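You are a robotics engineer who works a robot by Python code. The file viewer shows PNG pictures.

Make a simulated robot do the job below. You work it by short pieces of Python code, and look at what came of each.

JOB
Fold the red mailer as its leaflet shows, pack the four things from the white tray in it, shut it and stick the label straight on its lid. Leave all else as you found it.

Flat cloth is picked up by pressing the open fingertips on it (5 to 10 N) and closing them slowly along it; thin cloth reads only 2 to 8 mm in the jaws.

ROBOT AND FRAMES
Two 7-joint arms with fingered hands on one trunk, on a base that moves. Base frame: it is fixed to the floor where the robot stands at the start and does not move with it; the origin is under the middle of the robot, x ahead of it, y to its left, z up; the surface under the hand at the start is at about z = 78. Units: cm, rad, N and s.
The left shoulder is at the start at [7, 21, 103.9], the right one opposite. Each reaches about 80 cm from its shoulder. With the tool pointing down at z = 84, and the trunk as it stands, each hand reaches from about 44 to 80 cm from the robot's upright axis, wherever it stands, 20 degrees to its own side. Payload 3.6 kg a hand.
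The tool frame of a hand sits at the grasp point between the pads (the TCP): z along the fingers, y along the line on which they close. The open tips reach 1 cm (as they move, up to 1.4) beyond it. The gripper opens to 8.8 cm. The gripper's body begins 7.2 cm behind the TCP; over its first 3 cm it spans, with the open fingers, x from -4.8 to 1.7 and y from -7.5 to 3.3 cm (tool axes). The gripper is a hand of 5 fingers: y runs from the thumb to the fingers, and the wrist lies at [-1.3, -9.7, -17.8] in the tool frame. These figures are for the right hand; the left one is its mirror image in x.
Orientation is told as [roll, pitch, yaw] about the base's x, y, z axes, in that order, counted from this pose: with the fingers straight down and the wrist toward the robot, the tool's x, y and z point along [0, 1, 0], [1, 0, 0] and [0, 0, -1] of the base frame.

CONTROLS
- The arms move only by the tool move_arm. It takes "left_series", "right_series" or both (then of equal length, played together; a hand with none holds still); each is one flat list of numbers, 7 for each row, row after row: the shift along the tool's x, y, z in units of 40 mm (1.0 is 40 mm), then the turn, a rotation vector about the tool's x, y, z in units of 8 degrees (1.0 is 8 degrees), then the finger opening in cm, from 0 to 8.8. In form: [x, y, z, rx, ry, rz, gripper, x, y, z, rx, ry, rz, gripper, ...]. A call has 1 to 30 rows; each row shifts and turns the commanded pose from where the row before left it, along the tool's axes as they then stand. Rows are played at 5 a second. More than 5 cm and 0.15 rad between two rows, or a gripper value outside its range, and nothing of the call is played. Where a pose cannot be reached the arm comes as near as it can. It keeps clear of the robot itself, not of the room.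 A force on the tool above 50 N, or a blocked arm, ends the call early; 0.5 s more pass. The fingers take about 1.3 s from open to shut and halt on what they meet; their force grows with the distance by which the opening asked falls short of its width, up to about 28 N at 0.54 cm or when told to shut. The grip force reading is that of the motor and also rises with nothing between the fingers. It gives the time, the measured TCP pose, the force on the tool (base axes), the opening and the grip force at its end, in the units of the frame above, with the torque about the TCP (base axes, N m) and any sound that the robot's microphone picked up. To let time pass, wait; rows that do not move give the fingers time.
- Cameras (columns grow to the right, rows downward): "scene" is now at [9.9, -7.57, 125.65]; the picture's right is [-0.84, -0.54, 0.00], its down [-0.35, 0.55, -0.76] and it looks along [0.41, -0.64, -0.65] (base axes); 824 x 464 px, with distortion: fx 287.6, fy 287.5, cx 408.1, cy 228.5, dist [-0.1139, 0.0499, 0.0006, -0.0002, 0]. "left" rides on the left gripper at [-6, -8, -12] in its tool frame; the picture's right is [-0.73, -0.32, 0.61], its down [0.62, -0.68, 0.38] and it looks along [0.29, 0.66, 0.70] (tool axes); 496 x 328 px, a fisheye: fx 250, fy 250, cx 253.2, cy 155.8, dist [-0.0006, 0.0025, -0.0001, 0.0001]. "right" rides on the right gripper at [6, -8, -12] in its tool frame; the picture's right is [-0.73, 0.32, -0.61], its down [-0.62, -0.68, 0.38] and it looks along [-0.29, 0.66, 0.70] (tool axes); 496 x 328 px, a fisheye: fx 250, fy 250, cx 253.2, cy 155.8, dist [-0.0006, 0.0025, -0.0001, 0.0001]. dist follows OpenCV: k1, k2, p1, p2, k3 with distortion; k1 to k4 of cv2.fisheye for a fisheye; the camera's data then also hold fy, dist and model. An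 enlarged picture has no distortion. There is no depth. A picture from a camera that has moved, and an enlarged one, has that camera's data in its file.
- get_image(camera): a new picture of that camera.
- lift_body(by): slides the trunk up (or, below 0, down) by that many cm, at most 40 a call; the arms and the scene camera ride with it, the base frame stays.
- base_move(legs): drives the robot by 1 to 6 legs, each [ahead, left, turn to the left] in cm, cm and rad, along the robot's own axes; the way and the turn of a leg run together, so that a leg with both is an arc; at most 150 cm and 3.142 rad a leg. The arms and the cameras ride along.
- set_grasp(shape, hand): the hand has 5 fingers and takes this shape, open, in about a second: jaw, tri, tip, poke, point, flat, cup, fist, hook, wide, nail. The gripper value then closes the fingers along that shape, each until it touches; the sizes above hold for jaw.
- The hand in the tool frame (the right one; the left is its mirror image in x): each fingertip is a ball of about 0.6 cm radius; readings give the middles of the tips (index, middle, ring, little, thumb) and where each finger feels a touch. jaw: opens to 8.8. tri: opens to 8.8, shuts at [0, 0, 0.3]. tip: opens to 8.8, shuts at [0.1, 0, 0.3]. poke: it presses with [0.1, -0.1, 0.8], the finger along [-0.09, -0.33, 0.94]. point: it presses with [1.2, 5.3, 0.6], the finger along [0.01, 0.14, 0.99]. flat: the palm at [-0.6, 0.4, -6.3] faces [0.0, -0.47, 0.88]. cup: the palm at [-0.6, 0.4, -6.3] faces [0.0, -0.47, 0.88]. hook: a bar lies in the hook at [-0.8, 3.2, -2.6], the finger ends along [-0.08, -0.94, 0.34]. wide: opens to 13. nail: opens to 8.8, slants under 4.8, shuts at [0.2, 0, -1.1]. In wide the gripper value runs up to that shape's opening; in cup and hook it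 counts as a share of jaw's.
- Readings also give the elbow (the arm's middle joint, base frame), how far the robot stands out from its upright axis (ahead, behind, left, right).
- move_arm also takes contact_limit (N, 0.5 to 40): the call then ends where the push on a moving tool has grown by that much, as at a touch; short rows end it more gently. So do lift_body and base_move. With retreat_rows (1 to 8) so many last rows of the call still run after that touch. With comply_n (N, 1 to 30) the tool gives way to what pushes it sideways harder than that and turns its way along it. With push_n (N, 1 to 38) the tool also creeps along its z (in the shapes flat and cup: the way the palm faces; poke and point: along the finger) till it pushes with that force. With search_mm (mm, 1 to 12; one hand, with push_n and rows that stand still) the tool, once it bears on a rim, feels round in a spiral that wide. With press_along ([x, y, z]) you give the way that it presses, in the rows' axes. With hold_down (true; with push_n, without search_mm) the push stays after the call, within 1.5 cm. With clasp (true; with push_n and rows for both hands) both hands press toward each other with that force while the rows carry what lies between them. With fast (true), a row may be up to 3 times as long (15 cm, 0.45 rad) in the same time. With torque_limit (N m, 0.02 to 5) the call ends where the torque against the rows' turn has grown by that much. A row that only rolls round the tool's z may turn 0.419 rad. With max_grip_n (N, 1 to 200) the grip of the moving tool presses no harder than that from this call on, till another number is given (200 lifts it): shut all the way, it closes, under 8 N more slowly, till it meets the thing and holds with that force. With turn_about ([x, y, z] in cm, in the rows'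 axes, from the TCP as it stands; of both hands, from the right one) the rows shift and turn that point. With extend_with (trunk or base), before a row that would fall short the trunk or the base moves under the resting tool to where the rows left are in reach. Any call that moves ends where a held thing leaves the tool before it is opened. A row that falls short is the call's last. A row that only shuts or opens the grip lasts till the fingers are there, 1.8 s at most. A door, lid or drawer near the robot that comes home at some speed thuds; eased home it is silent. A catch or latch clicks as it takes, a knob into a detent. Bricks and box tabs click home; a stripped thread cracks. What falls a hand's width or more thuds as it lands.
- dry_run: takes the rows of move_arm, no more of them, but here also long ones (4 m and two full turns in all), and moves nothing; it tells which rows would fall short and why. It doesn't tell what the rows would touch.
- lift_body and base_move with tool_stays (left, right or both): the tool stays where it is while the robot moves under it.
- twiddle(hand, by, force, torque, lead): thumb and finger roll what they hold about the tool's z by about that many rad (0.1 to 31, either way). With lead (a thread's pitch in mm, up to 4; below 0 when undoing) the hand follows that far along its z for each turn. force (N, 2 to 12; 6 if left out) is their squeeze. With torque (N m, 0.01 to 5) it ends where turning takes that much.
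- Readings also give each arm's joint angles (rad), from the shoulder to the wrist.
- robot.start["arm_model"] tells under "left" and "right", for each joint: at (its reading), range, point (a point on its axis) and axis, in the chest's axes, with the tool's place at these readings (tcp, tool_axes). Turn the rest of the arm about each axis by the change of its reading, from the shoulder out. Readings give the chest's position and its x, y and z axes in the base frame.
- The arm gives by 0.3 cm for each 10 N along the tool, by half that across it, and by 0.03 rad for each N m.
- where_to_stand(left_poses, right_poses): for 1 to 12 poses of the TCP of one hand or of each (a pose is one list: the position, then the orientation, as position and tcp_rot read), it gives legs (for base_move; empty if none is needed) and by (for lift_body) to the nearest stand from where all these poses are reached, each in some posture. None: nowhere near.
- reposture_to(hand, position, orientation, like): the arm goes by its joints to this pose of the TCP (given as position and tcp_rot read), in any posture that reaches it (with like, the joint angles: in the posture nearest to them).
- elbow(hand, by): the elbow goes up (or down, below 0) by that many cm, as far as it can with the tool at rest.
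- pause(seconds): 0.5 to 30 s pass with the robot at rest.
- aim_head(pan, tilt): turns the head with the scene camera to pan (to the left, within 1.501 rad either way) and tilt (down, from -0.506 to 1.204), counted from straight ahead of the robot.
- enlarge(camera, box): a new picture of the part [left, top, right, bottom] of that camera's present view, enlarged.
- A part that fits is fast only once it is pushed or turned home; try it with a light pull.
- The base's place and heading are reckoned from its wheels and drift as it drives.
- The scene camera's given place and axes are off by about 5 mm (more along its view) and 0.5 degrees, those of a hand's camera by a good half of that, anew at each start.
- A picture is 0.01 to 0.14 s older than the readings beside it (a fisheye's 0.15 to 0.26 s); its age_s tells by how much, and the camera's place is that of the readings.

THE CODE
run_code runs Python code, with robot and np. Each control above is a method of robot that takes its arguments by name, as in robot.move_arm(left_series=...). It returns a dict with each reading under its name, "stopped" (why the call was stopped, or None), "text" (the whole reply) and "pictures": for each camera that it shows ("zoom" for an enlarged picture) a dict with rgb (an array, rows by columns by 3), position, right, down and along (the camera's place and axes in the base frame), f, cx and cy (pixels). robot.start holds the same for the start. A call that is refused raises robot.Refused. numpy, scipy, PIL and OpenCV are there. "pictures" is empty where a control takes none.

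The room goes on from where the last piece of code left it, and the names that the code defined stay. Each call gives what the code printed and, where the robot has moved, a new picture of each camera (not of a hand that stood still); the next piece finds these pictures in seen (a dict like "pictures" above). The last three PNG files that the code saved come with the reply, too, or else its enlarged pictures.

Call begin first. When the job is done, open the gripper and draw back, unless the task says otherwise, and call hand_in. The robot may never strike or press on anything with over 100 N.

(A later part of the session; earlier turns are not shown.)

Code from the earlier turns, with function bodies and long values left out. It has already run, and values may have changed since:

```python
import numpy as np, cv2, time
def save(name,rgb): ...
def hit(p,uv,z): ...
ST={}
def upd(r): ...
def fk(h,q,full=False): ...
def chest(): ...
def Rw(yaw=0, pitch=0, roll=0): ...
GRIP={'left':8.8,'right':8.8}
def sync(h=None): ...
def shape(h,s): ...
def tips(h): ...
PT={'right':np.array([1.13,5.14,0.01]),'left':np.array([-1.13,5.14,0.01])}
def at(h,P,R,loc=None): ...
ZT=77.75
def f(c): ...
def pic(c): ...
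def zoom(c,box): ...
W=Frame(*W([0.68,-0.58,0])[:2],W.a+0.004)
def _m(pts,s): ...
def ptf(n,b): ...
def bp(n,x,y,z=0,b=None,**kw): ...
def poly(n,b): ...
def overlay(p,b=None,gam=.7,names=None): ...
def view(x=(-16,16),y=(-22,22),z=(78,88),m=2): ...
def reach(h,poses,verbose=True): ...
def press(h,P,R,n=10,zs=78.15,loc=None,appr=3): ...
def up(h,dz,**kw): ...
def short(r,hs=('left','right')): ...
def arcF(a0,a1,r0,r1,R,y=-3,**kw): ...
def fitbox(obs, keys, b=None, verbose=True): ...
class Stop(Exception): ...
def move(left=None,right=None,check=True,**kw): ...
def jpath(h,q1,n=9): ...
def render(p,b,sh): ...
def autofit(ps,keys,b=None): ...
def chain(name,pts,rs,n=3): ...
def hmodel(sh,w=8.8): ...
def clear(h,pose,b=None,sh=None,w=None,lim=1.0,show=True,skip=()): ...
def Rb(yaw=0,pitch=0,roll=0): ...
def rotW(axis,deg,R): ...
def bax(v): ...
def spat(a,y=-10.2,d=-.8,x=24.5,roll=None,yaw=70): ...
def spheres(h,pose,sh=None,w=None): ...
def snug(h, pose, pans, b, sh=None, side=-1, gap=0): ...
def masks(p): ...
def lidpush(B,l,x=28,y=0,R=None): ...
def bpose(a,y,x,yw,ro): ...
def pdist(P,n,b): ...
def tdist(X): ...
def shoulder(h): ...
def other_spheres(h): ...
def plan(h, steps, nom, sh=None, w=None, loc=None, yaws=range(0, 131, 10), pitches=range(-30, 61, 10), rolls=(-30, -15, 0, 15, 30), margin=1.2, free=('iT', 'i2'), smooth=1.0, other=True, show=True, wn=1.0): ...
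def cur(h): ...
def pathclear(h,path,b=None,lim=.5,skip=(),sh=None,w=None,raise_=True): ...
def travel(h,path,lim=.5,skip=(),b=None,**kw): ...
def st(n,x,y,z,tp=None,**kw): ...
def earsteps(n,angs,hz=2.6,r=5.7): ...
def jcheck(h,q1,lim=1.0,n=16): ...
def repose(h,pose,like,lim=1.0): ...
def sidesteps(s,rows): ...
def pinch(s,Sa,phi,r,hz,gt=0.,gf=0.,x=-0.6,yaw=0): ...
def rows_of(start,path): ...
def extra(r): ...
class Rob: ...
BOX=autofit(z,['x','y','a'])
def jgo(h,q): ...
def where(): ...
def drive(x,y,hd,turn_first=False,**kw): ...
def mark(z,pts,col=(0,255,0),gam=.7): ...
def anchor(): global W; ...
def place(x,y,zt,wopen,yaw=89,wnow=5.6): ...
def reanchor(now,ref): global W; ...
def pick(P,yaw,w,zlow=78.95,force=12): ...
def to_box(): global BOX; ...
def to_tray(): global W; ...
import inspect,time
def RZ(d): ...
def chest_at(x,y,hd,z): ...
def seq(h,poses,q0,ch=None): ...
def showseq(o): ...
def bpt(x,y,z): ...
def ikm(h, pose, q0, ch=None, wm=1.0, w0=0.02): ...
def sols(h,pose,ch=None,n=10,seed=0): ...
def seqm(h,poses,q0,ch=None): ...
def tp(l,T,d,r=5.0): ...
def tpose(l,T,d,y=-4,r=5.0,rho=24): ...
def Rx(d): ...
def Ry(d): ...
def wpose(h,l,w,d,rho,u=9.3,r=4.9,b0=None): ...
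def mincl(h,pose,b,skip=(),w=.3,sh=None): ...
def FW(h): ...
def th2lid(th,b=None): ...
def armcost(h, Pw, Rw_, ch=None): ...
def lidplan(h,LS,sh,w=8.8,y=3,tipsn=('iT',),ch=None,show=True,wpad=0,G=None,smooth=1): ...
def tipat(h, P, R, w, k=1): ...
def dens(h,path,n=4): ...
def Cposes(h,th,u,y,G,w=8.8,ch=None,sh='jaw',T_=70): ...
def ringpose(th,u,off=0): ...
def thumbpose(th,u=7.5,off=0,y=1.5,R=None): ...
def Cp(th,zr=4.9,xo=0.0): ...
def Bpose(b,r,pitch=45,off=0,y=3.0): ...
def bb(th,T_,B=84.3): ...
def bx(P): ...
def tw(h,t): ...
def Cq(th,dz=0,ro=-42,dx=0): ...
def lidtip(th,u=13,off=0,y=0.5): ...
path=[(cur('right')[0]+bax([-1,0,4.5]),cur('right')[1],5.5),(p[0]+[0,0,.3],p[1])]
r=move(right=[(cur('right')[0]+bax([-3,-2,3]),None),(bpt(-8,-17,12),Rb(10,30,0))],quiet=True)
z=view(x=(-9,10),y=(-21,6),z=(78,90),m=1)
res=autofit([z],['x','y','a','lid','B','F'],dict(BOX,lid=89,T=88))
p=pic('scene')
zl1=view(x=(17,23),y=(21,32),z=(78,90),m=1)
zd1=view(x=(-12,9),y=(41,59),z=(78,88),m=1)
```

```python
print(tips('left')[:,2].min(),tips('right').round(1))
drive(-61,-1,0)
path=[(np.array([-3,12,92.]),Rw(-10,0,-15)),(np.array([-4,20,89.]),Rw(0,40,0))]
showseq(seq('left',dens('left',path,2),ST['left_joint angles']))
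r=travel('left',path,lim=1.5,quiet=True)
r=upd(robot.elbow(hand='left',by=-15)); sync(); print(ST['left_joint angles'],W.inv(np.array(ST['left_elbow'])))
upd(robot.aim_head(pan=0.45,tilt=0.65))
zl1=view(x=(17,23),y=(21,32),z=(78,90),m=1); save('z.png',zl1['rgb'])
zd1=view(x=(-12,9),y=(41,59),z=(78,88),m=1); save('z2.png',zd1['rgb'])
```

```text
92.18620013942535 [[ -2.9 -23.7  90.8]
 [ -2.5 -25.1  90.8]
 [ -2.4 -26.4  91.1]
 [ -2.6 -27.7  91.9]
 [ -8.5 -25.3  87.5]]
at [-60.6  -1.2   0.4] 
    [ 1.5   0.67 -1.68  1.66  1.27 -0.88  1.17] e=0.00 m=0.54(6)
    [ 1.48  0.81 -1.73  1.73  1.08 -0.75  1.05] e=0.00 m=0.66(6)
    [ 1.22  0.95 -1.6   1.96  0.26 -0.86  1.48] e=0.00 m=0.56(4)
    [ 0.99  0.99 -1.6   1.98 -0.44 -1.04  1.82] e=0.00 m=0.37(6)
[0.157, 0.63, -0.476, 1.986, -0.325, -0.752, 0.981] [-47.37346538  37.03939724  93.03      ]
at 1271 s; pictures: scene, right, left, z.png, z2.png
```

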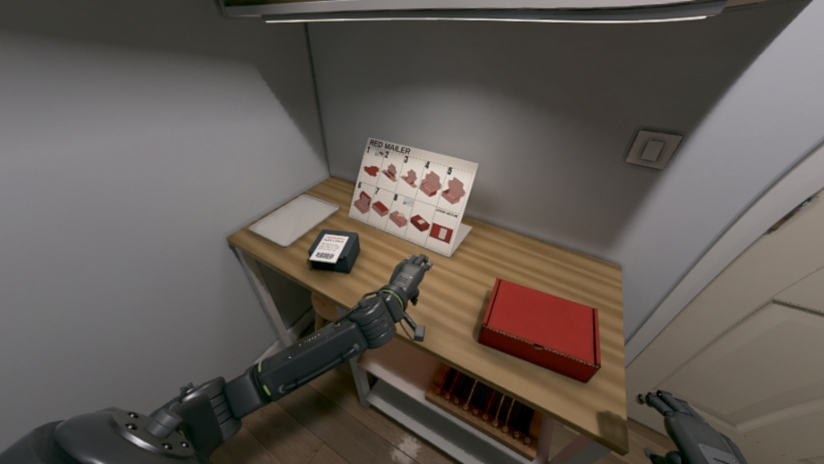

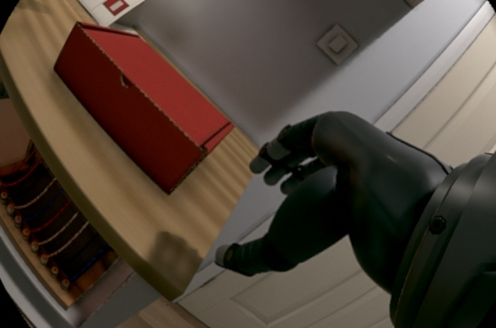

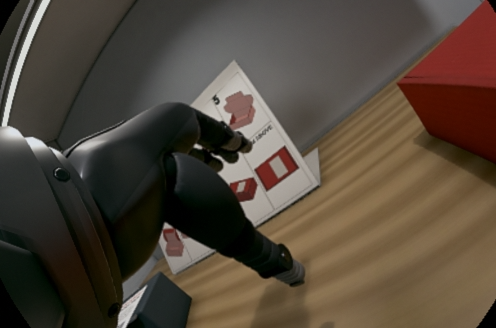

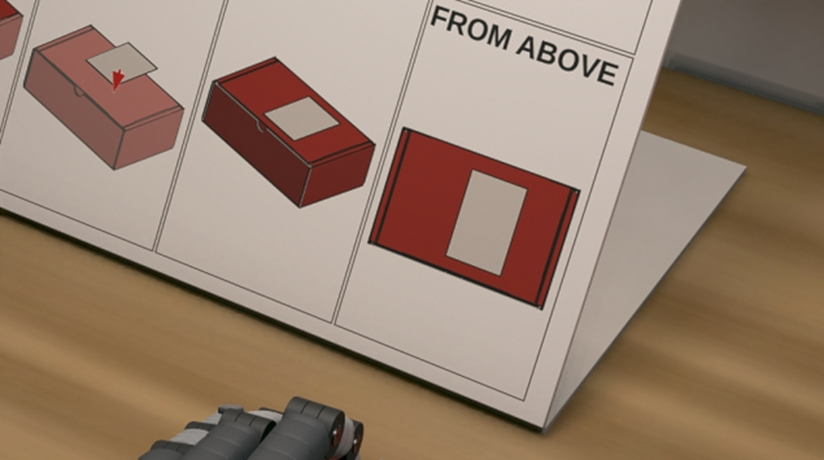

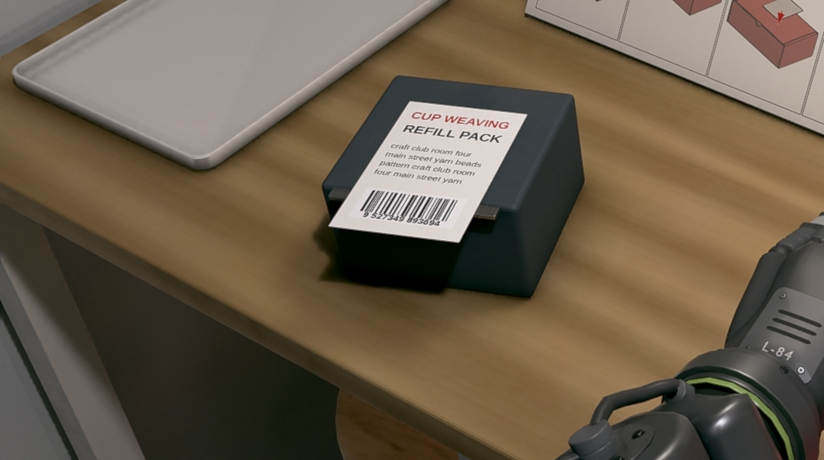

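```python
import cv2
src=np.float32([(403,128),(580,190),(542,309),(368,242)]); dst=np.float32([(7.8,12.2),(7.8,-12.2),(-7.8,-12.2),(-7.8,12.2)])
H=cv2.getPerspectiveTransform(src,dst); lab=cv2.perspectiveTransform(np.float32([[(471,170),(527,189),(501,275),(446,254)]]),H)[0]; print(lab.round(2),lab.mean(0))
H2=cv2.getPerspectiveTransform(src,np.float32([(100,100),(100+24.4*25,100),(100+24.4*25,100+15.6*25),(100,100+15.6*25)]))
save('rect.png',cv2.warpPerspective(zl1['rgb'],H2,(820,600)))
path=[(np.array([-5,32,88.]),Rw(35,40,0))]
showseq(seq('left',dens('left',path,2),ST['left_joint angles']))
r=move(left=path,quiet=True)
pl=pic('left'); save('l.png',pl['rgb'])
```

```text
[[ 5.61  1.84]
 [ 5.72 -5.81]
 [-5.63 -5.95]
 [-5.62  1.69]] [ 0.01762223 -2.0575266 ]
    [ 0.1   0.52 -0.37  1.97 -0.53 -0.94  1.06] e=0.00 m=0.47(6)
    [ 0.1   0.41 -0.28  1.89 -0.71 -1.1   1.12] e=0.00 m=0.31(6)
at 1272 s; pictures: scene, left, rect.png, l.png
```

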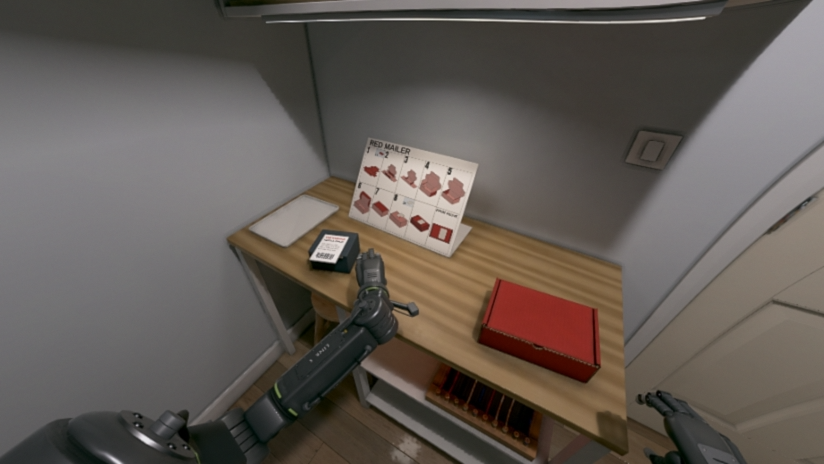

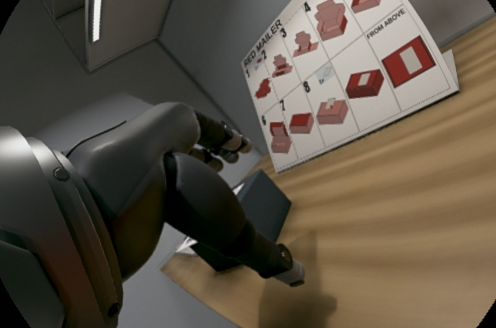

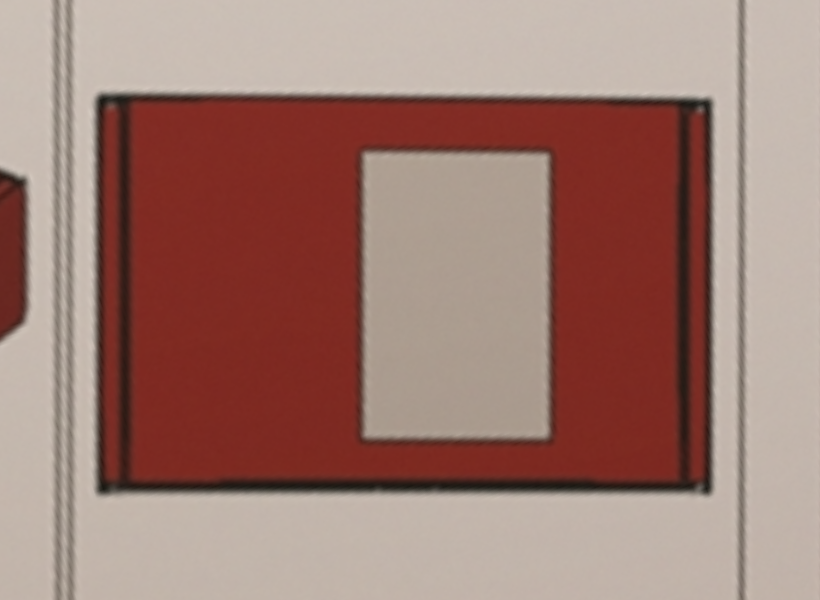

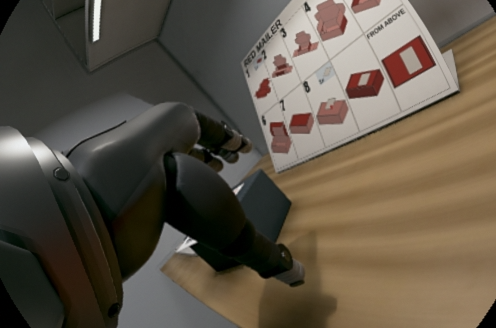

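```python
r=move(left=[(np.array([-8,22,88.]),Rw(10,45,0))],quiet=True)
zd1=view(x=(-11,8),y=(42,58),z=(78,87),m=1); save('z2.png',zd1['rgb'])
def white_quad(z,seed=None,thr=None):
    g=cv2.cvtColor(z['rgb'],cv2.COLOR_RGB2GRAY).astype(float); rgb=z['rgb'].astype(int)
    m=((rgb.min(2)>(thr or 120))&(rgb.max(2)-rgb.min(2)<45)).astype(np.uint8)
    n,lab,stt,cen=cv2.connectedComponentsWithStats(m)
    k=lab[seed[1],seed[0]] if seed else 0
    if not k:
        c=np.array(seed) if seed else np.array(m.shape[::-1])/2
        k=1+np.argmin([np.linalg.norm(cen[i]-c)+(1e4 if stt[i,4]<1500 else 0) for i in range(1,n)])
    cs,_=cv2.findContours((lab==k).astype(np.uint8),cv2.RETR_EXTERNAL,cv2.CHAIN_APPROX_NONE); c=max(cs,key=len)[:,0].astype(float)
    hull=cv2.convexHull(c.astype(np.float32))
    for e in np.arange(2,40,1.):
        q=cv2.approxPolyDP(hull,e,True)[:,0]
        if len(q)<=4: break
    lines=[]
    for i in range(4):
        a,b=q[i],q[(i+1)%4]; d=(b-a)/np.linalg.norm(b-a); nn=np.array([-d[1],d[0]]); s=(c-a)@d; t=(c-a)@nn
        pts=c[(s>5)&(s<np.linalg.norm(b-a)-5)&(np.abs(t)<3)]; vx,vy,x0,y0=cv2.fitLine(pts.astype(np.float32),cv2.DIST_HUBER,0,.01,.01).ravel()
        o=np.array([x0,y0]); nn=np.array([-vy,vx]); nn*=np.sign((o-q.mean(0))@nn); lines.append((nn,nn@o+.5))
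    return np.array([np.linalg.solve([lines[i-1][0],lines[i][0]],[lines[i-1][1],lines[i][1]]) for i in range(4)])
qd=white_quad(zd1); print(qd.round(1))
for zz in (84,85,86,87):
    Q=np.array([W.inv(hit(zd1,uv,zz)[0]) for uv in qd]); e=np.roll(Q,-1,0)-Q
    print(zz,Q[:,:2].round(2).tolist(),np.linalg.norm(e,axis=1).round(2),np.degrees(np.arctan2(e[:,1],e[:,0])).round(1))
print(ST['trunk travel left (down, up)'])
```

```text
[[534.8  94.9]
 [457.3 239.2]
 [310.1 220.9]
 [401.8  80. ]]
84 [[7.29, 49.86], [-3.93, 46.52], [-6.19, 54.04], [5.03, 57.37]] [11.71  7.85 11.71  7.85] [-163.5  106.8   16.5  -73.3]
85 [[6.33, 49.02], [-4.69, 45.74], [-6.92, 53.12], [4.11, 56.39]] [11.5   7.71 11.5   7.71] [-163.5  106.8   16.5  -73.3]
86 [[5.36, 48.18], [-5.46, 44.96], [-7.64, 52.21], [3.18, 55.42]] [11.29  7.57 11.29  7.57] [-163.5  106.8   16.5  -73.3]
87 [[4.4, 47.33], [-6.22, 44.18], [-8.36, 51.29], [2.26, 54.45]] [11.08  7.43 11.08  7.43] [-163.5  106.8   16.5  -73.3]
[-71.4, 22.6]
at 1274 s; pictures: scene, left, z2.png
```

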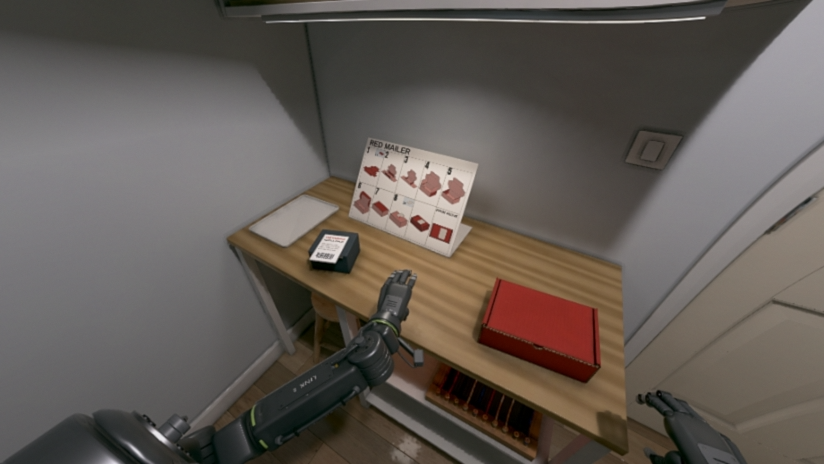

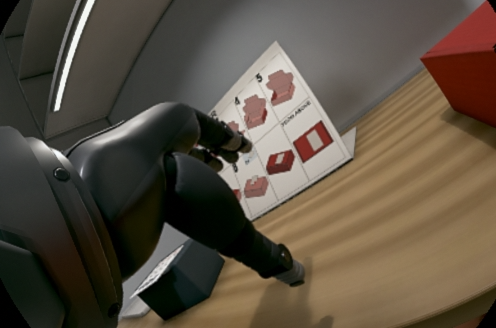

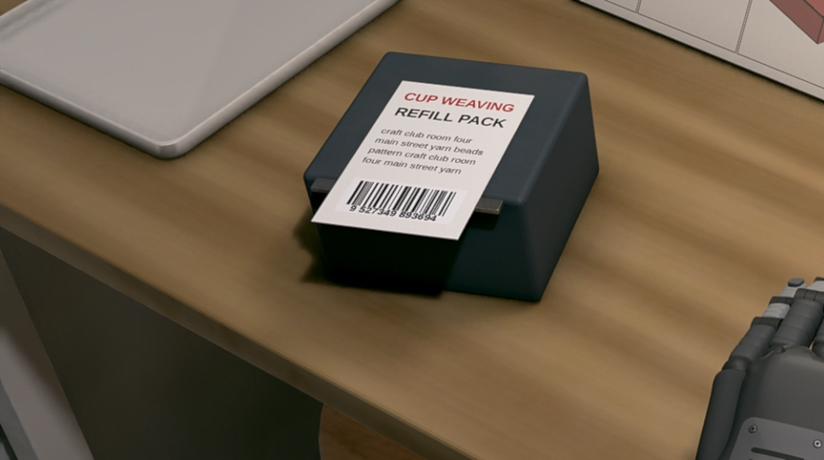

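```python
zz=85.65
Q=np.array([W.inv(hit(zd1,uv,zz)[0]) for uv in qd]); LN=(Q[1]+Q[2])/2; LA=16.6; LD=RZ(LA)@np.array([1,0,0.]); LY=RZ(LA)@np.array([0,1,0.])
def lx(P): return ((np.asarray(P)-LN)@RZ(LA)).round(2)
for nme,uv,z_ in [('bar front R',(499,211),zz),('bar front L',(312,190),zz),('bar back R',(502,202),zz),('top front R',(526,206),zz-.1),('top back R',(586,73),zz-.1),('bottom front R',(538,301),ZT),('bottom back R',(599,172),ZT),('top back L',(388,52),zz-.1),('top front L',(304,175),zz-.1)]:
    print(nme,lx(W.inv(hit(zd1,uv,z_)[0])))
zl2=zoom('left',[110,225,235,328]); save('l.png',mark(zl2,Q) if True else zl2['rgb'])
```

```text
bar front R [ 2.27 -5.11  0.  ]
bar front L [2.12 4.71 0.  ]
bar back R [ 2.93 -5.03  0.  ]
top front R [ 2.95 -6.26 -0.1 ]
top back R [13.83 -5.91 -0.1 ]
bottom front R [ 3.83 -5.6  -7.9 ]
bottom back R [14.35 -5.72 -7.9 ]
top back L [13.74  5.63 -0.1 ]
top front L [ 3.21  5.68 -0.1 ]
at 1274 s; pictures: l.png
```

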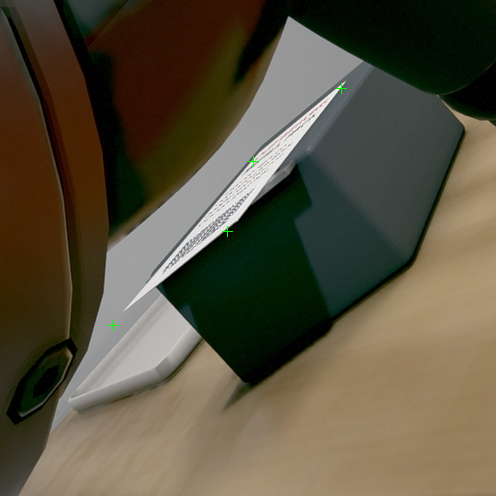

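```python
GL=(LN+LD*.8,Rw(LA,90,0)); GLpre=(LN-LD*5,GL[1]); GLout=(LN-LD*9+[0,0,3],GL[1])
PLc=(bpt(-4.6,-2.05,9.9),Rb(0,77,0))
t0=time.time()
q0=np.array([.1,.3,-.3,1.7,-.8,-.5,1.])
for stand in [(-62,10,0,100),(-62,18,0,100),(-62,10,0,94),(-66,10,0,100),(-62,5,10,100)]:
    ch=chest_at(*stand); o=seqm('left',[GL,GLpre,GLout],q0,ch); c,C=ch
    print(stand,'elbow',W.inv(C@fk('left',o[0][0],True)[2][3]+c).round()); showseq(o)
for stand in [(-58,-16,0,100),(-58,-22,0,102),(-56,-16,0,104)]:
    ch=chest_at(*stand); o=seqm('left',[PLc],q0,ch); c,C=ch
    print(stand,'elbow',W.inv(C@fk('left',o[0][0],True)[2][3]+c).round()); showseq(o)
    pin=at('right',bpt(5,-2,8.4),Rb(60,15,0),PT['right']); showseq(seqm('right',[pin],[1.2,.6,-1.2,1.4,1.6,-1,-.3],ch))
```

```text
(-62, 10, 0, 100) elbow [-51.  54.  79.]
    [ 0.06  0.84 -0.32  1.77 -1.67 -0.91  2.26] e=0.00 m=0.50(6)
    [-0.17  0.86 -0.21  1.98 -1.67 -0.97  2.19] e=0.00 m=0.45(6)
    [-0.34  0.88 -0.08  2.18 -1.6  -0.97  2.08] e=0.00 m=0.33(4)
(-62, 18, 0, 100) elbow [-49.  58.  76.]
    [ 0.11  0.67 -0.4   1.86 -1.68 -0.91  2.03] e=0.00 m=0.51(6)
    [-0.07  0.69 -0.37  2.05 -1.7  -0.96  1.96] e=0.00 m=0.45(6)
    [-0.18  0.71 -0.32  2.25 -1.64 -0.96  1.82] e=0.00 m=0.26(4)
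(-62, 10, 0, 94) elbow [-51.  52.  72.]
    [ 0.04  0.76 -0.11  1.91 -1.56 -0.69  2.08] e=0.00 m=0.60(4)
    [-0.18  0.77 -0.01  2.13 -1.53 -0.74  2.  ] e=0.00 m=0.39(4)
    [-0.31  0.79  0.1   2.32 -1.4  -0.76  1.86] e=0.00 m=0.19(4)
(-66, 10, 0, 100) elbow [-51.  53.  79.]
    [ 0.24  0.8  -0.42  1.62 -1.68 -0.89  2.3 ] e=0.00 m=0.52(6)
    [ 0.02  0.86 -0.34  1.85 -1.63 -0.96  2.2 ] e=0.00 m=0.45(6)
    [-0.14  0.9  -0.22  2.07 -1.55 -0.97  2.07] e=0.00 m=0.45(4)
(-62, 5, 10, 100) elbow [-52.  49.  80.]
    [ 0.38  0.79 -0.59  1.56 -1.74 -0.85  2.44] e=0.00 m=0.56(6)
    [ 0.19  0.89 -0.53  1.79 -1.67 -0.93  2.33] e=0.00 m=0.48(6)
    [ 0.05  0.99 -0.44  2.01 -1.56 -0.96  2.21] e=0.00 m=0.45(6)
(-58, -16, 0, 100) elbow [-44.   6.  70.]
    [ 0.13  0.07 -0.55  2.04 -1.37 -0.57  1.23] e=0.00 m=0.48(2)
    [ 1.33  0.4  -1.18  1.29  1.52 -0.91 -0.31] e=0.00 m=0.50(6)
(-58, -22, 0, 102) elbow [-47.   4.  72.]
    [ 0.05  0.2  -0.42  2.07 -1.38 -0.48  1.37] e=0.00 m=0.44(4)
    [ 1.33  0.25 -1.23  1.19  1.44 -0.85 -0.25] e=0.00 m=0.57(6)
(-56, -16, 0, 104) elbow [-44.  10.  74.]
    [ 0.1   0.2  -0.66  2.01 -1.54 -0.69  1.46] e=0.00 m=0.50(4)
    [ 1.24  0.45 -1.2   1.4   1.45 -0.84 -0.26] e=0.00 m=0.57(6)
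at 1274 s; pictures: none, as the robot has not moved
```

```python
print(cur('right')[0],ST['right_joint angles'])
path=[(np.array([-6,-24,97.]),Rb(15,15,0)),(np.array([-3,-18,99.]),Rb(55,15,0))]
showseq(seq('right',dens('right',path,2),ST['right_joint angles']))
r=travel('right',path,lim=2,quiet=True); shape('right','point')
r=move(left=[(np.array([-9,30,90.]),Rw(10,55,0))],quiet=True)
r=upd(robot.lift_body(by=float(100-chest()[0][2]),tool_stays='both')); sync(); print(r['stopped'],chest()[0][2])
drive(-62,10,0,tool_stays='both')
print(ST['left_joint angles'],ST['right_joint angles'],cur('left')[0],cur('right')[0])
upd(robot.aim_head(pan=0.35,tilt=0.55))
zd2=view(x=(-11,8),y=(42,58),z=(78,87),m=1); save('z2.png',zd2['rgb'])
```

```text
[-16.30917063 -24.72093705  89.39      ] [0.0, 1.288, -0.632, 2.368, -0.267, -0.764, 1.426]
    [ 0.4   1.22 -0.71  2.26  0.34 -0.81  0.99] e=0.00 m=0.25(4)
    [ 0.72  1.07 -0.75  2.06  0.76 -0.99  0.64] e=0.00 m=0.42(6)
    [ 0.8   0.99 -0.75  1.89  1.16 -0.91  0.09] e=0.00 m=0.51(6)
    [ 0.9   0.84 -0.73  1.66  1.51 -1.05 -0.44] e=0.00 m=0.37(6)
None 99.94
at [-62.6  10.3   0.6] 
[0.358, 0.62, -0.529, 2.389, -0.478, -1.253, 0.935] [1.377, 0.92, -0.756, 1.328, 1.794, -1.417, -0.576] [-8.99644932 30.13733677 89.79      ] [ -2.85336025 -17.73760925  99.02      ]
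at 1287 s; pictures: scene, right, left, z2.png
```

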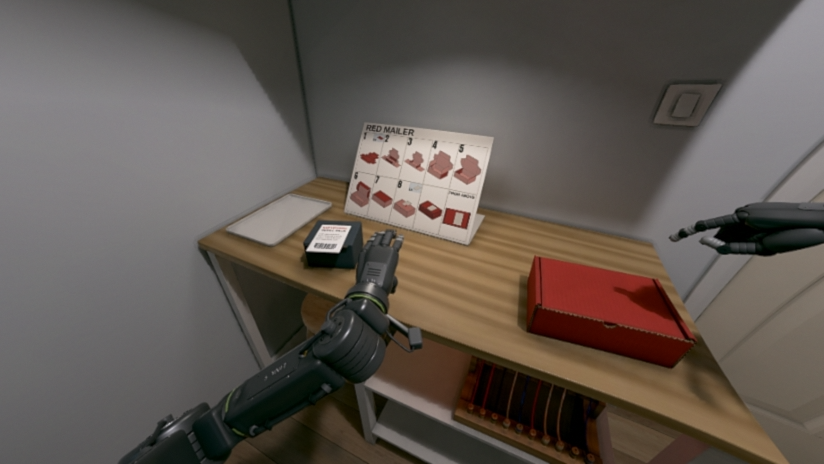

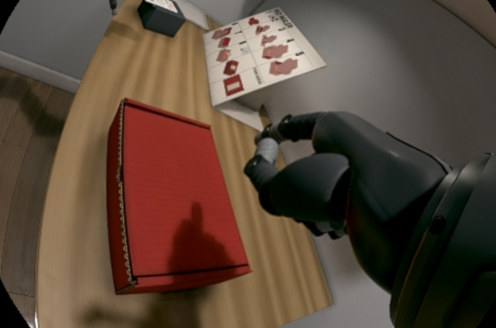

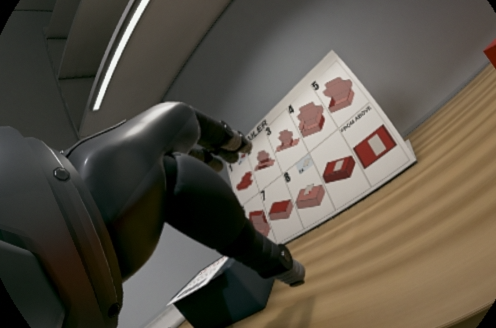

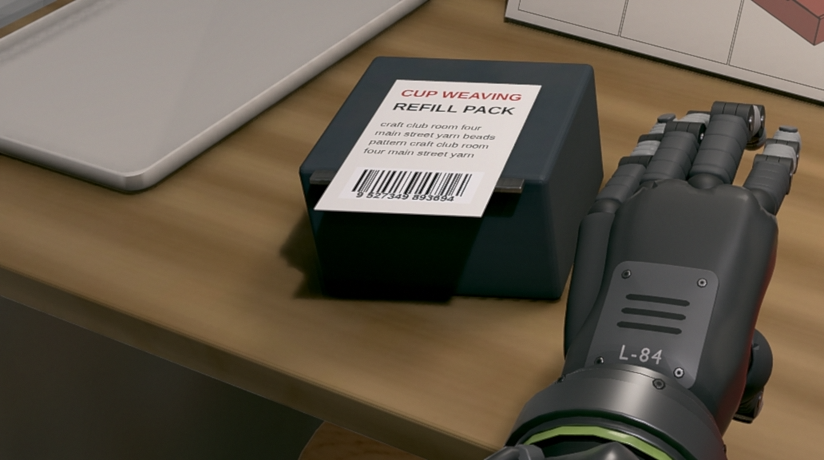

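```python
qd2=white_quad(zd2); print(qd2.round(1))
for z_ in (85,85.5,86):
    Q1=np.array([W.inv(hit(zd1,uv,z_)[0]) for uv in qd]); Q2=np.array([W.inv(hit(zd2,uv,z_)[0]) for uv in qd2]); e=np.roll(Q2,-1,0)-Q2
    print(z_,Q1.mean(0).round(2),Q2.mean(0).round(2),np.linalg.norm(e,axis=1).round(2),np.degrees(np.arctan2(e[:,1],e[:,0])).round(1))
```

```text
[[541.7  84.7]
 [480.8 216.2]
 [312.9 209.1]
 [396.1  79.1]]
85 [-0.29 51.07 85.  ] [-5.000e-02  5.118e+01  8.500e+01] [11.54  7.75 11.56  7.73] [-163.4  106.9   16.5  -73.3]
85.5 [-0.72 50.63 85.5 ] [-0.67 50.69 85.5 ] [11.39  7.65 11.41  7.63] [-163.4  106.9   16.5  -73.3]
86 [-1.14 50.19 86.  ] [-1.29 50.19 86.  ] [11.24  7.54 11.26  7.53] [-163.4  106.9   16.5  -73.3]
at 1287 s; pictures: none, as the robot has not moved
```

```python
zz=85.6
Q=np.array([W.inv(hit(zd2,uv,zz)[0]) for uv in qd2]); LN=(Q[1]+Q[2])/2; LA=16.65; print(LN)
print('table edge',[W.inv(hit(zd2,uv,ZT)[0]).round(1) for uv in [(5,272),(250,358),(490,441)]])
shape('left','tri'); GRIP['left']=8.8
GL=(LN+LD*.75,Rw(-3,90,0)); GLpre=(GL[0]-LD*5,GL[1])
for p in (GL,GLpre): clear('left',p,w=3.5,lim=3.5)
path=[(np.array([-14,36,90.]),Rw(0,72,0),3.5),(GLpre[0]+[-2,-2,1],GL[1]),GLpre]
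showseq(seq('left',dens('left',path+[GL],2),ST['left_joint angles']))
print(pathclear('left',path,lim=3,raise_=False,w=3.5)); r=move(left=path+[GL],dry=True)
```

```text
[-6.24061876 48.96448026 85.6       ]
table edge [array([-9. , 72. , 77.8]), array([-9.8, 56. , 77.8]), array([-10.4,  42.6,  77.8])]
   [('table', {'flange': 1.8, 'cam': 2.5, 'palm': 3.3})]
   []
    [ 0.11  0.79 -0.38  2.45 -0.61 -0.98  1.15] e=0.00 m=0.07(4)
    [-0.21  0.8  -0.1   2.44 -0.86 -0.63  1.43] e=0.00 m=0.07(4)
    [-0.31  0.94 -0.07  2.23 -1.5  -0.66  2.19] e=0.00 m=0.28(4)
    [-0.28  0.97 -0.11  1.97 -1.91 -0.83  2.69] e=0.00 m=0.31(7)
    [-0.23  0.98 -0.14  1.91 -1.94 -0.83  2.74] e=0.00 m=0.26(7)
    [-0.18  0.98 -0.17  1.84 -1.96 -0.84  2.79] e=0.00 m=0.21(7)
    [-0.06  0.96 -0.23  1.75 -1.99 -0.81  2.84] e=0.00 m=0.16(7)
    [ 0.05  0.94 -0.28  1.65 -2.03 -0.79  2.9 ] e=0.00 m=0.11(7)
{}
every row is in reach
left fingertips at the last pose, as now bent (base frame): [[40.6, -11.9, 90.4], [40.8, -10.5, 90.5], [36.3, -8.5, 84.9], [36.1, -7.6, 84.8], [40.5, -11.2, 80.5]]
at 1288 s; pictures: scene
```

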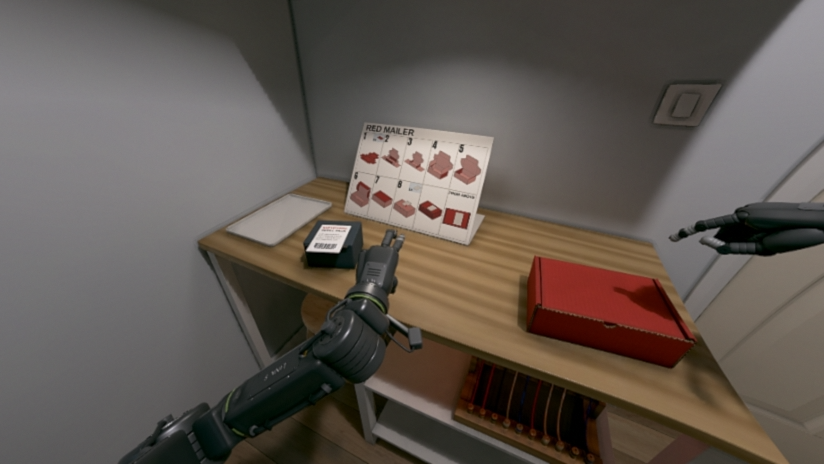

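```python
GL=(LN+LD*.75,Rw(LA,90,0)); GLpre=(GL[0]-LD*4,GL[1])
X,r_,nm=spheres('left',GL,'tri',3.5); dd=np.hypot(np.maximum(-10.6-X[:,0],0),np.maximum(X[:,2]-ZT,0))-r_; print(sorted(zip(dd.round(1),nm))[:4])
path=[(np.array([-11,38,91.]),Rw(12,72,0),3.5),(GLpre[0]+[-2,-2,1],GL[1]),GLpre]
showseq(seq('left',dens('left',path+[GL],2),ST['left_joint angles']))
r=move(left=path,quiet=True,contact_limit=6); short(r,('left',)); print(ST['left_joint angles'],lx(tips('left')))
z=view(x=(-14,6),y=(42,56),z=(80,90),m=1); save('z2.png',z['rgb'])
zl2=zoom('left',[200,100,380,300]); save('l.png',mark(zl2,Q))
```

```text
[(np.float64(3.2), 'cam'), (np.float64(3.8), 't1'), (np.float64(4.0), 't1'), (np.float64(4.1), 't1')]
    [ 0.23  0.77 -0.47  2.4  -0.64 -1.11  1.15] e=0.00 m=0.11(4)
    [ 0.07  0.9  -0.37  2.37 -0.87 -1.    1.42] e=0.00 m=0.14(4)
    [-0.05  0.95 -0.35  2.22 -1.25 -0.99  1.8 ] e=0.00 m=0.29(4)
    [-0.07  0.98 -0.39  2.02 -1.56 -1.1   2.12] e=0.00 m=0.31(6)
    [-0.04  0.97 -0.4   1.96 -1.57 -1.09  2.16] e=0.00 m=0.33(6)
    [-0.01  0.96 -0.41  1.9  -1.58 -1.07  2.21] e=0.00 m=0.34(6)
    [ 0.06  0.94 -0.43  1.83 -1.59 -1.03  2.24] e=0.00 m=0.38(6)
    [ 0.13  0.91 -0.45  1.76 -1.61 -0.99  2.27] e=0.00 m=0.42(6)
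L tip=[-9.06 47.55 87.87] F=[-0.9  0.4  0.4] w=3.44 g=0.1 |   
[-0.105, 0.787, -0.187, 1.908, -1.731, -0.874, 2.243] [[-3.1  -0.55  2.27]
 [-3.    0.89  2.38]
 [-8.01  2.32 -0.64]
 [-8.51  3.27 -0.76]
 [-3.2   0.18 -2.45]]
at 1297 s; pictures: scene, left, z2.png, l.png
```

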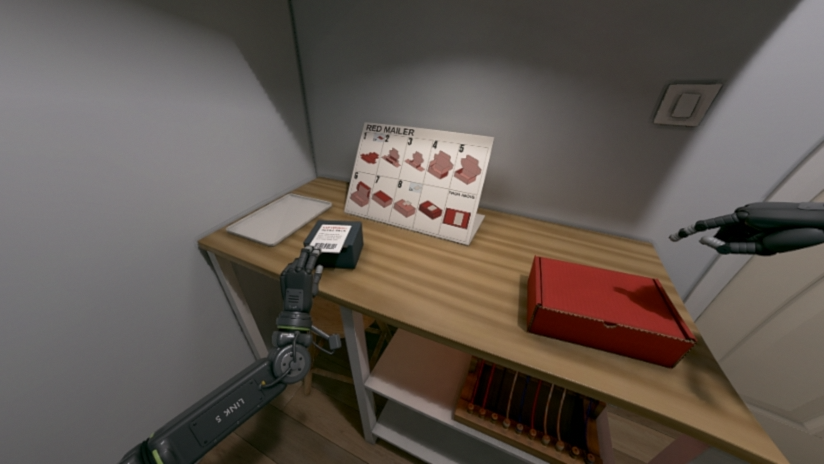

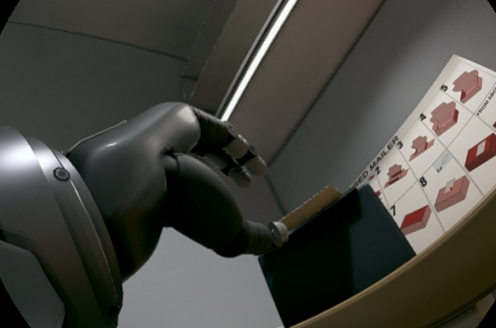

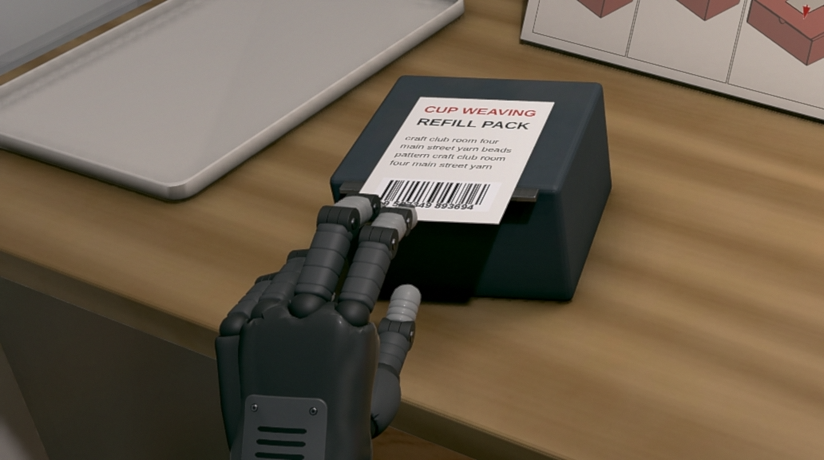

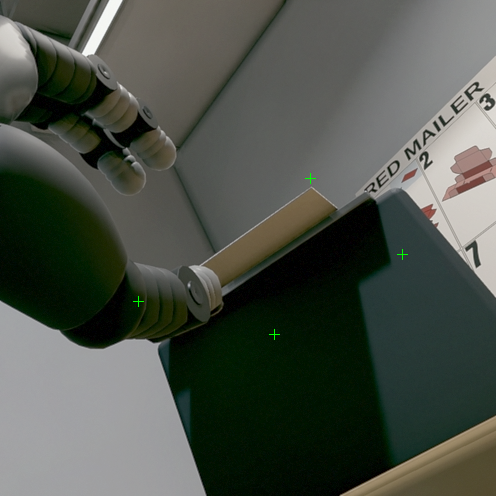

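```python
tp_=tips('left')[[0,1,4]]
save('l.png',mark(zl2,np.r_[Q,tp_])); save('z.png',mark(z,np.r_[Q,tp_]))
r=move(left=[GL],step=.7,contact_limit=3,quiet=True); short(r,('left',)); print(lx(tips('left')))
zl3=zoom('left',[210,110,360,270]); save('l2.png',mark(zl3,np.r_[Q,tips('left')[[0,1,4]]]))
```

```text
L tip=[-5.09 48.67 87.92] F=[ 0.2 -0.2  0.4] w=3.44 g=0.0 |   
[[ 1.02 -0.61  2.32]
 [ 1.12  0.83  2.43]
 [-3.89  2.25 -0.6 ]
 [-4.39  3.2  -0.71]
 [ 0.92  0.11 -2.4 ]]
at 1299 s; pictures: scene, left, l.png, z.png, l2.png
```

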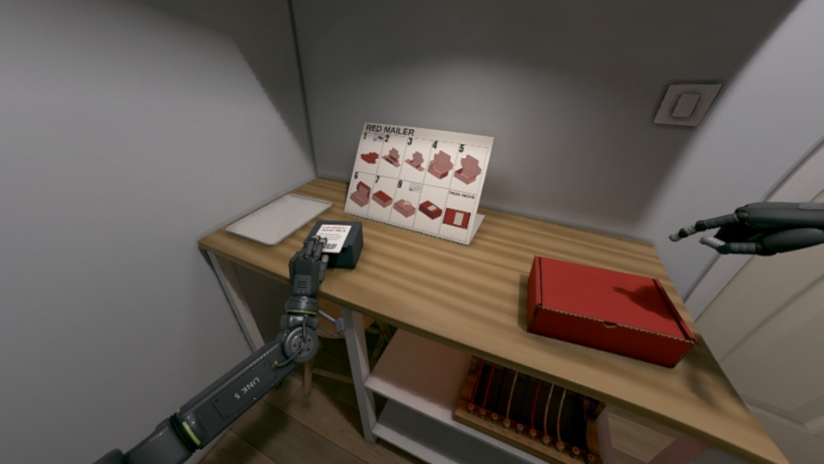

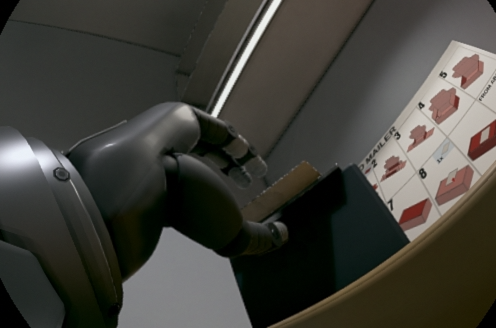

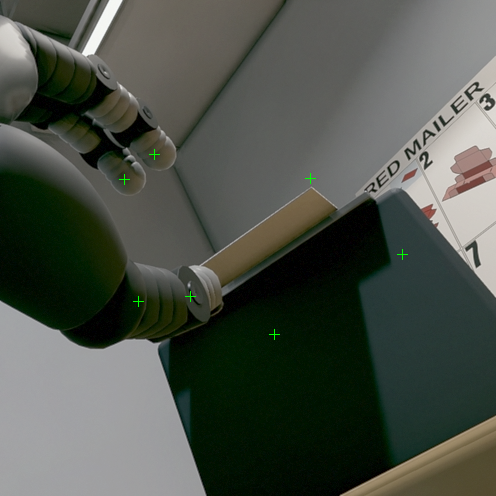

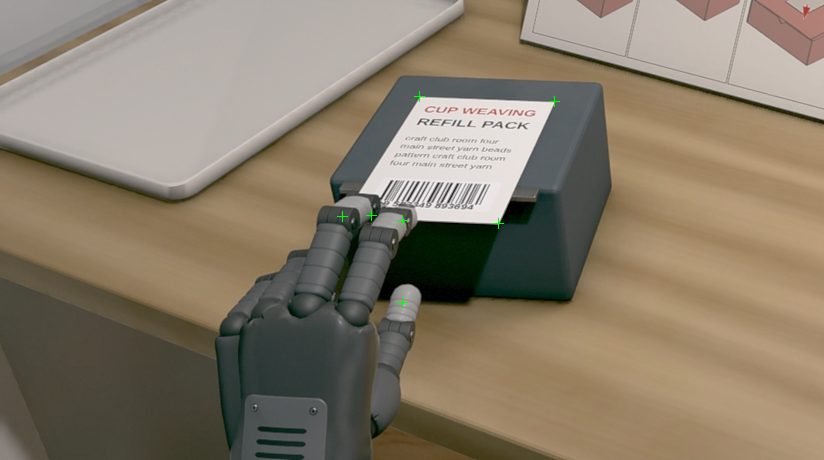

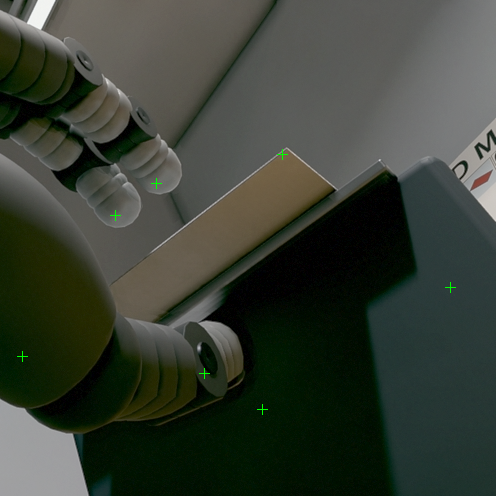

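```python
r=move(left=[(GL[0]+LD*.12,GL[1])],quiet=True)
r=move(left=[(None,None,0.0)],hold=8,max_grip_n=10,quiet=True); short(r,('left',)); extra(r); print(lx(tips('left')))
z=view(x=(-10,7),y=(42,57),z=(80,90),m=1); save('z.png',mark(z,Q))
r=move(left=[(cur('left')[0]-LD*1.2+[0,0,.15],None)],step=.3,contact_limit=8,quiet=True); short(r,('left',)); extra(r)
z=view(x=(-10,7),y=(42,57),z=(80,90),m=1); save('z2.png',mark(z,Q))
zl3=zoom('left',[210,110,360,270]); save('l2.png',zl3['rgb'])
```

```text
L tip=[-5.08 48.51 86.03] F=[0.8 0.4 0.4] w=0.00 g=10.4 T=[[-0.72, -0.05, 0.29], [0.63, 0.04, 0.35], None, None, [-0.02, -0.08, 0.14]] |   
[]
[[ 0.99 -0.77  0.43]
 [ 1.12  0.49  0.36]
 [-4.67  2.1  -0.62]
 [-4.96  3.1  -0.61]
 [ 0.98 -0.08 -0.52]]
L tip=[-6.15 48.23 86.27] F=[1.3 0.3 0.6] w=0.00 g=9.6 T=[[-0.72, 0.11, 0.21], [0.63, -0.07, 0.3], None, None, [-0.01, -0.12, 0.2]] |   
[]
at 1304 s; pictures: scene, left, z.png, z2.png, l2.png
```

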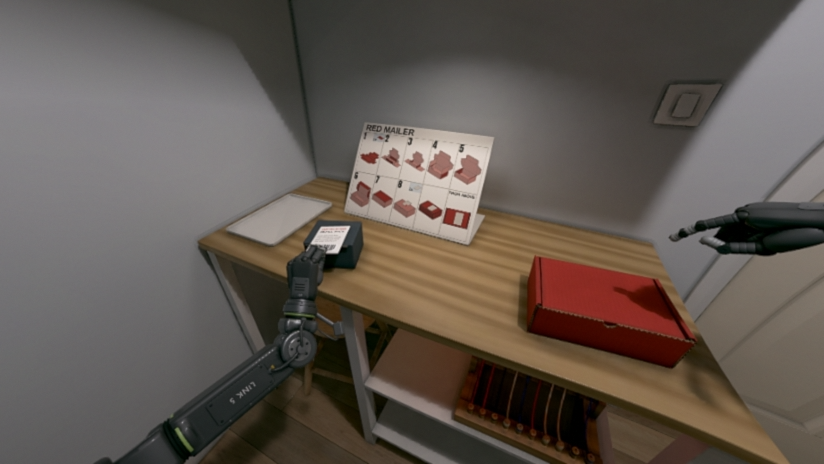

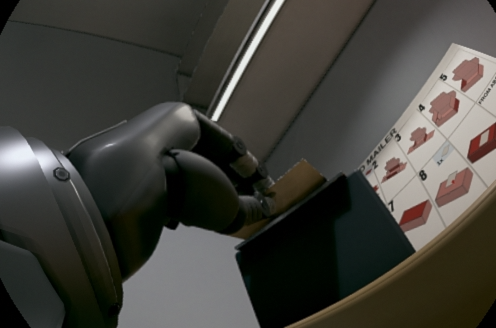

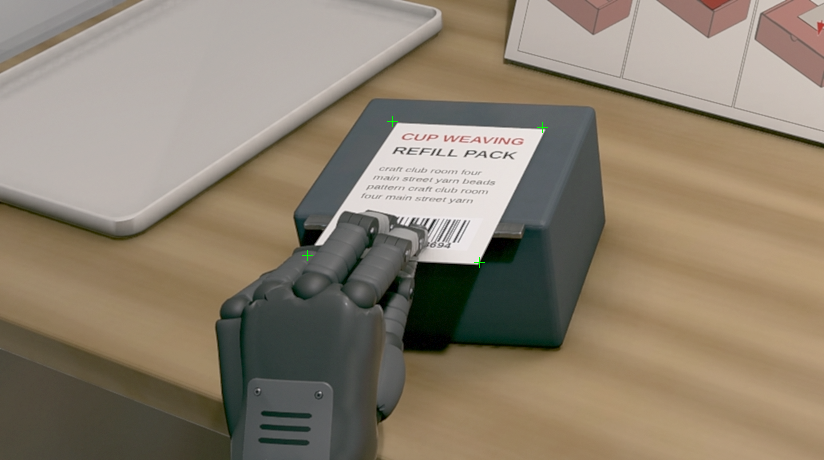

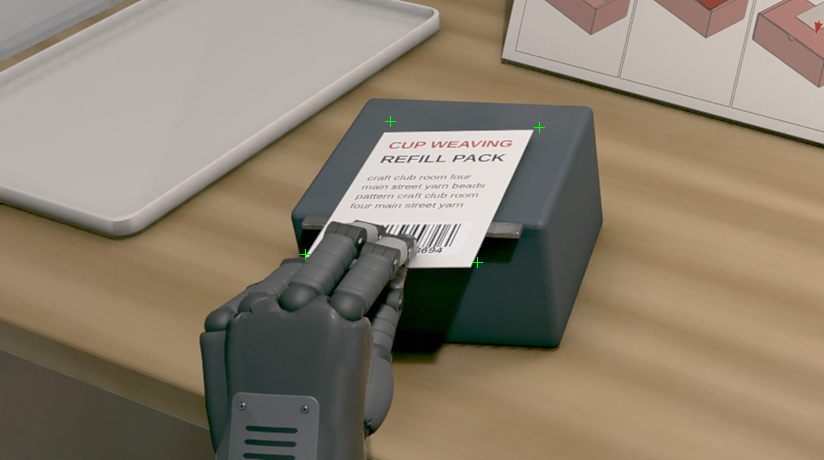

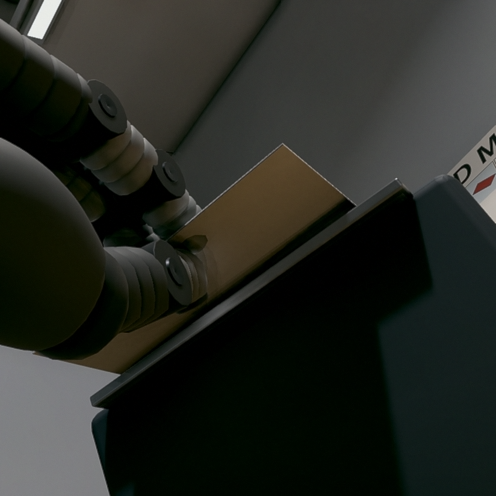

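```python
P0_=cur('left')[0]
r=move(left=[(P0_-LD*2+[0,0,1.0],None),(P0_-LD*3+[0,0,5],None)],step=.5,contact_limit=6,quiet=True); short(r,('left',)); extra(r)
upd(robot.pause(seconds=1))
z=view(x=(-13,5),y=(41,57),z=(82,93),m=1); save('z2.png',z['rgb']); zh1=z
zl3=zoom('left',[210,110,380,290]); save('l2.png',zl3['rgb']); zh2=zl3
```

```text
L tip=[-8.77 47.58 91.06] F=[ 0.  -0.4 -0.5] w=0.00 g=10.2 T=[[-0.74, 0.09, 0.27], [0.66, -0.15, 0.29], None, None, [0.11, -0.07, 0.21]] |   
[]
at 1309 s; pictures: scene, left, z2.png, l2.png
```

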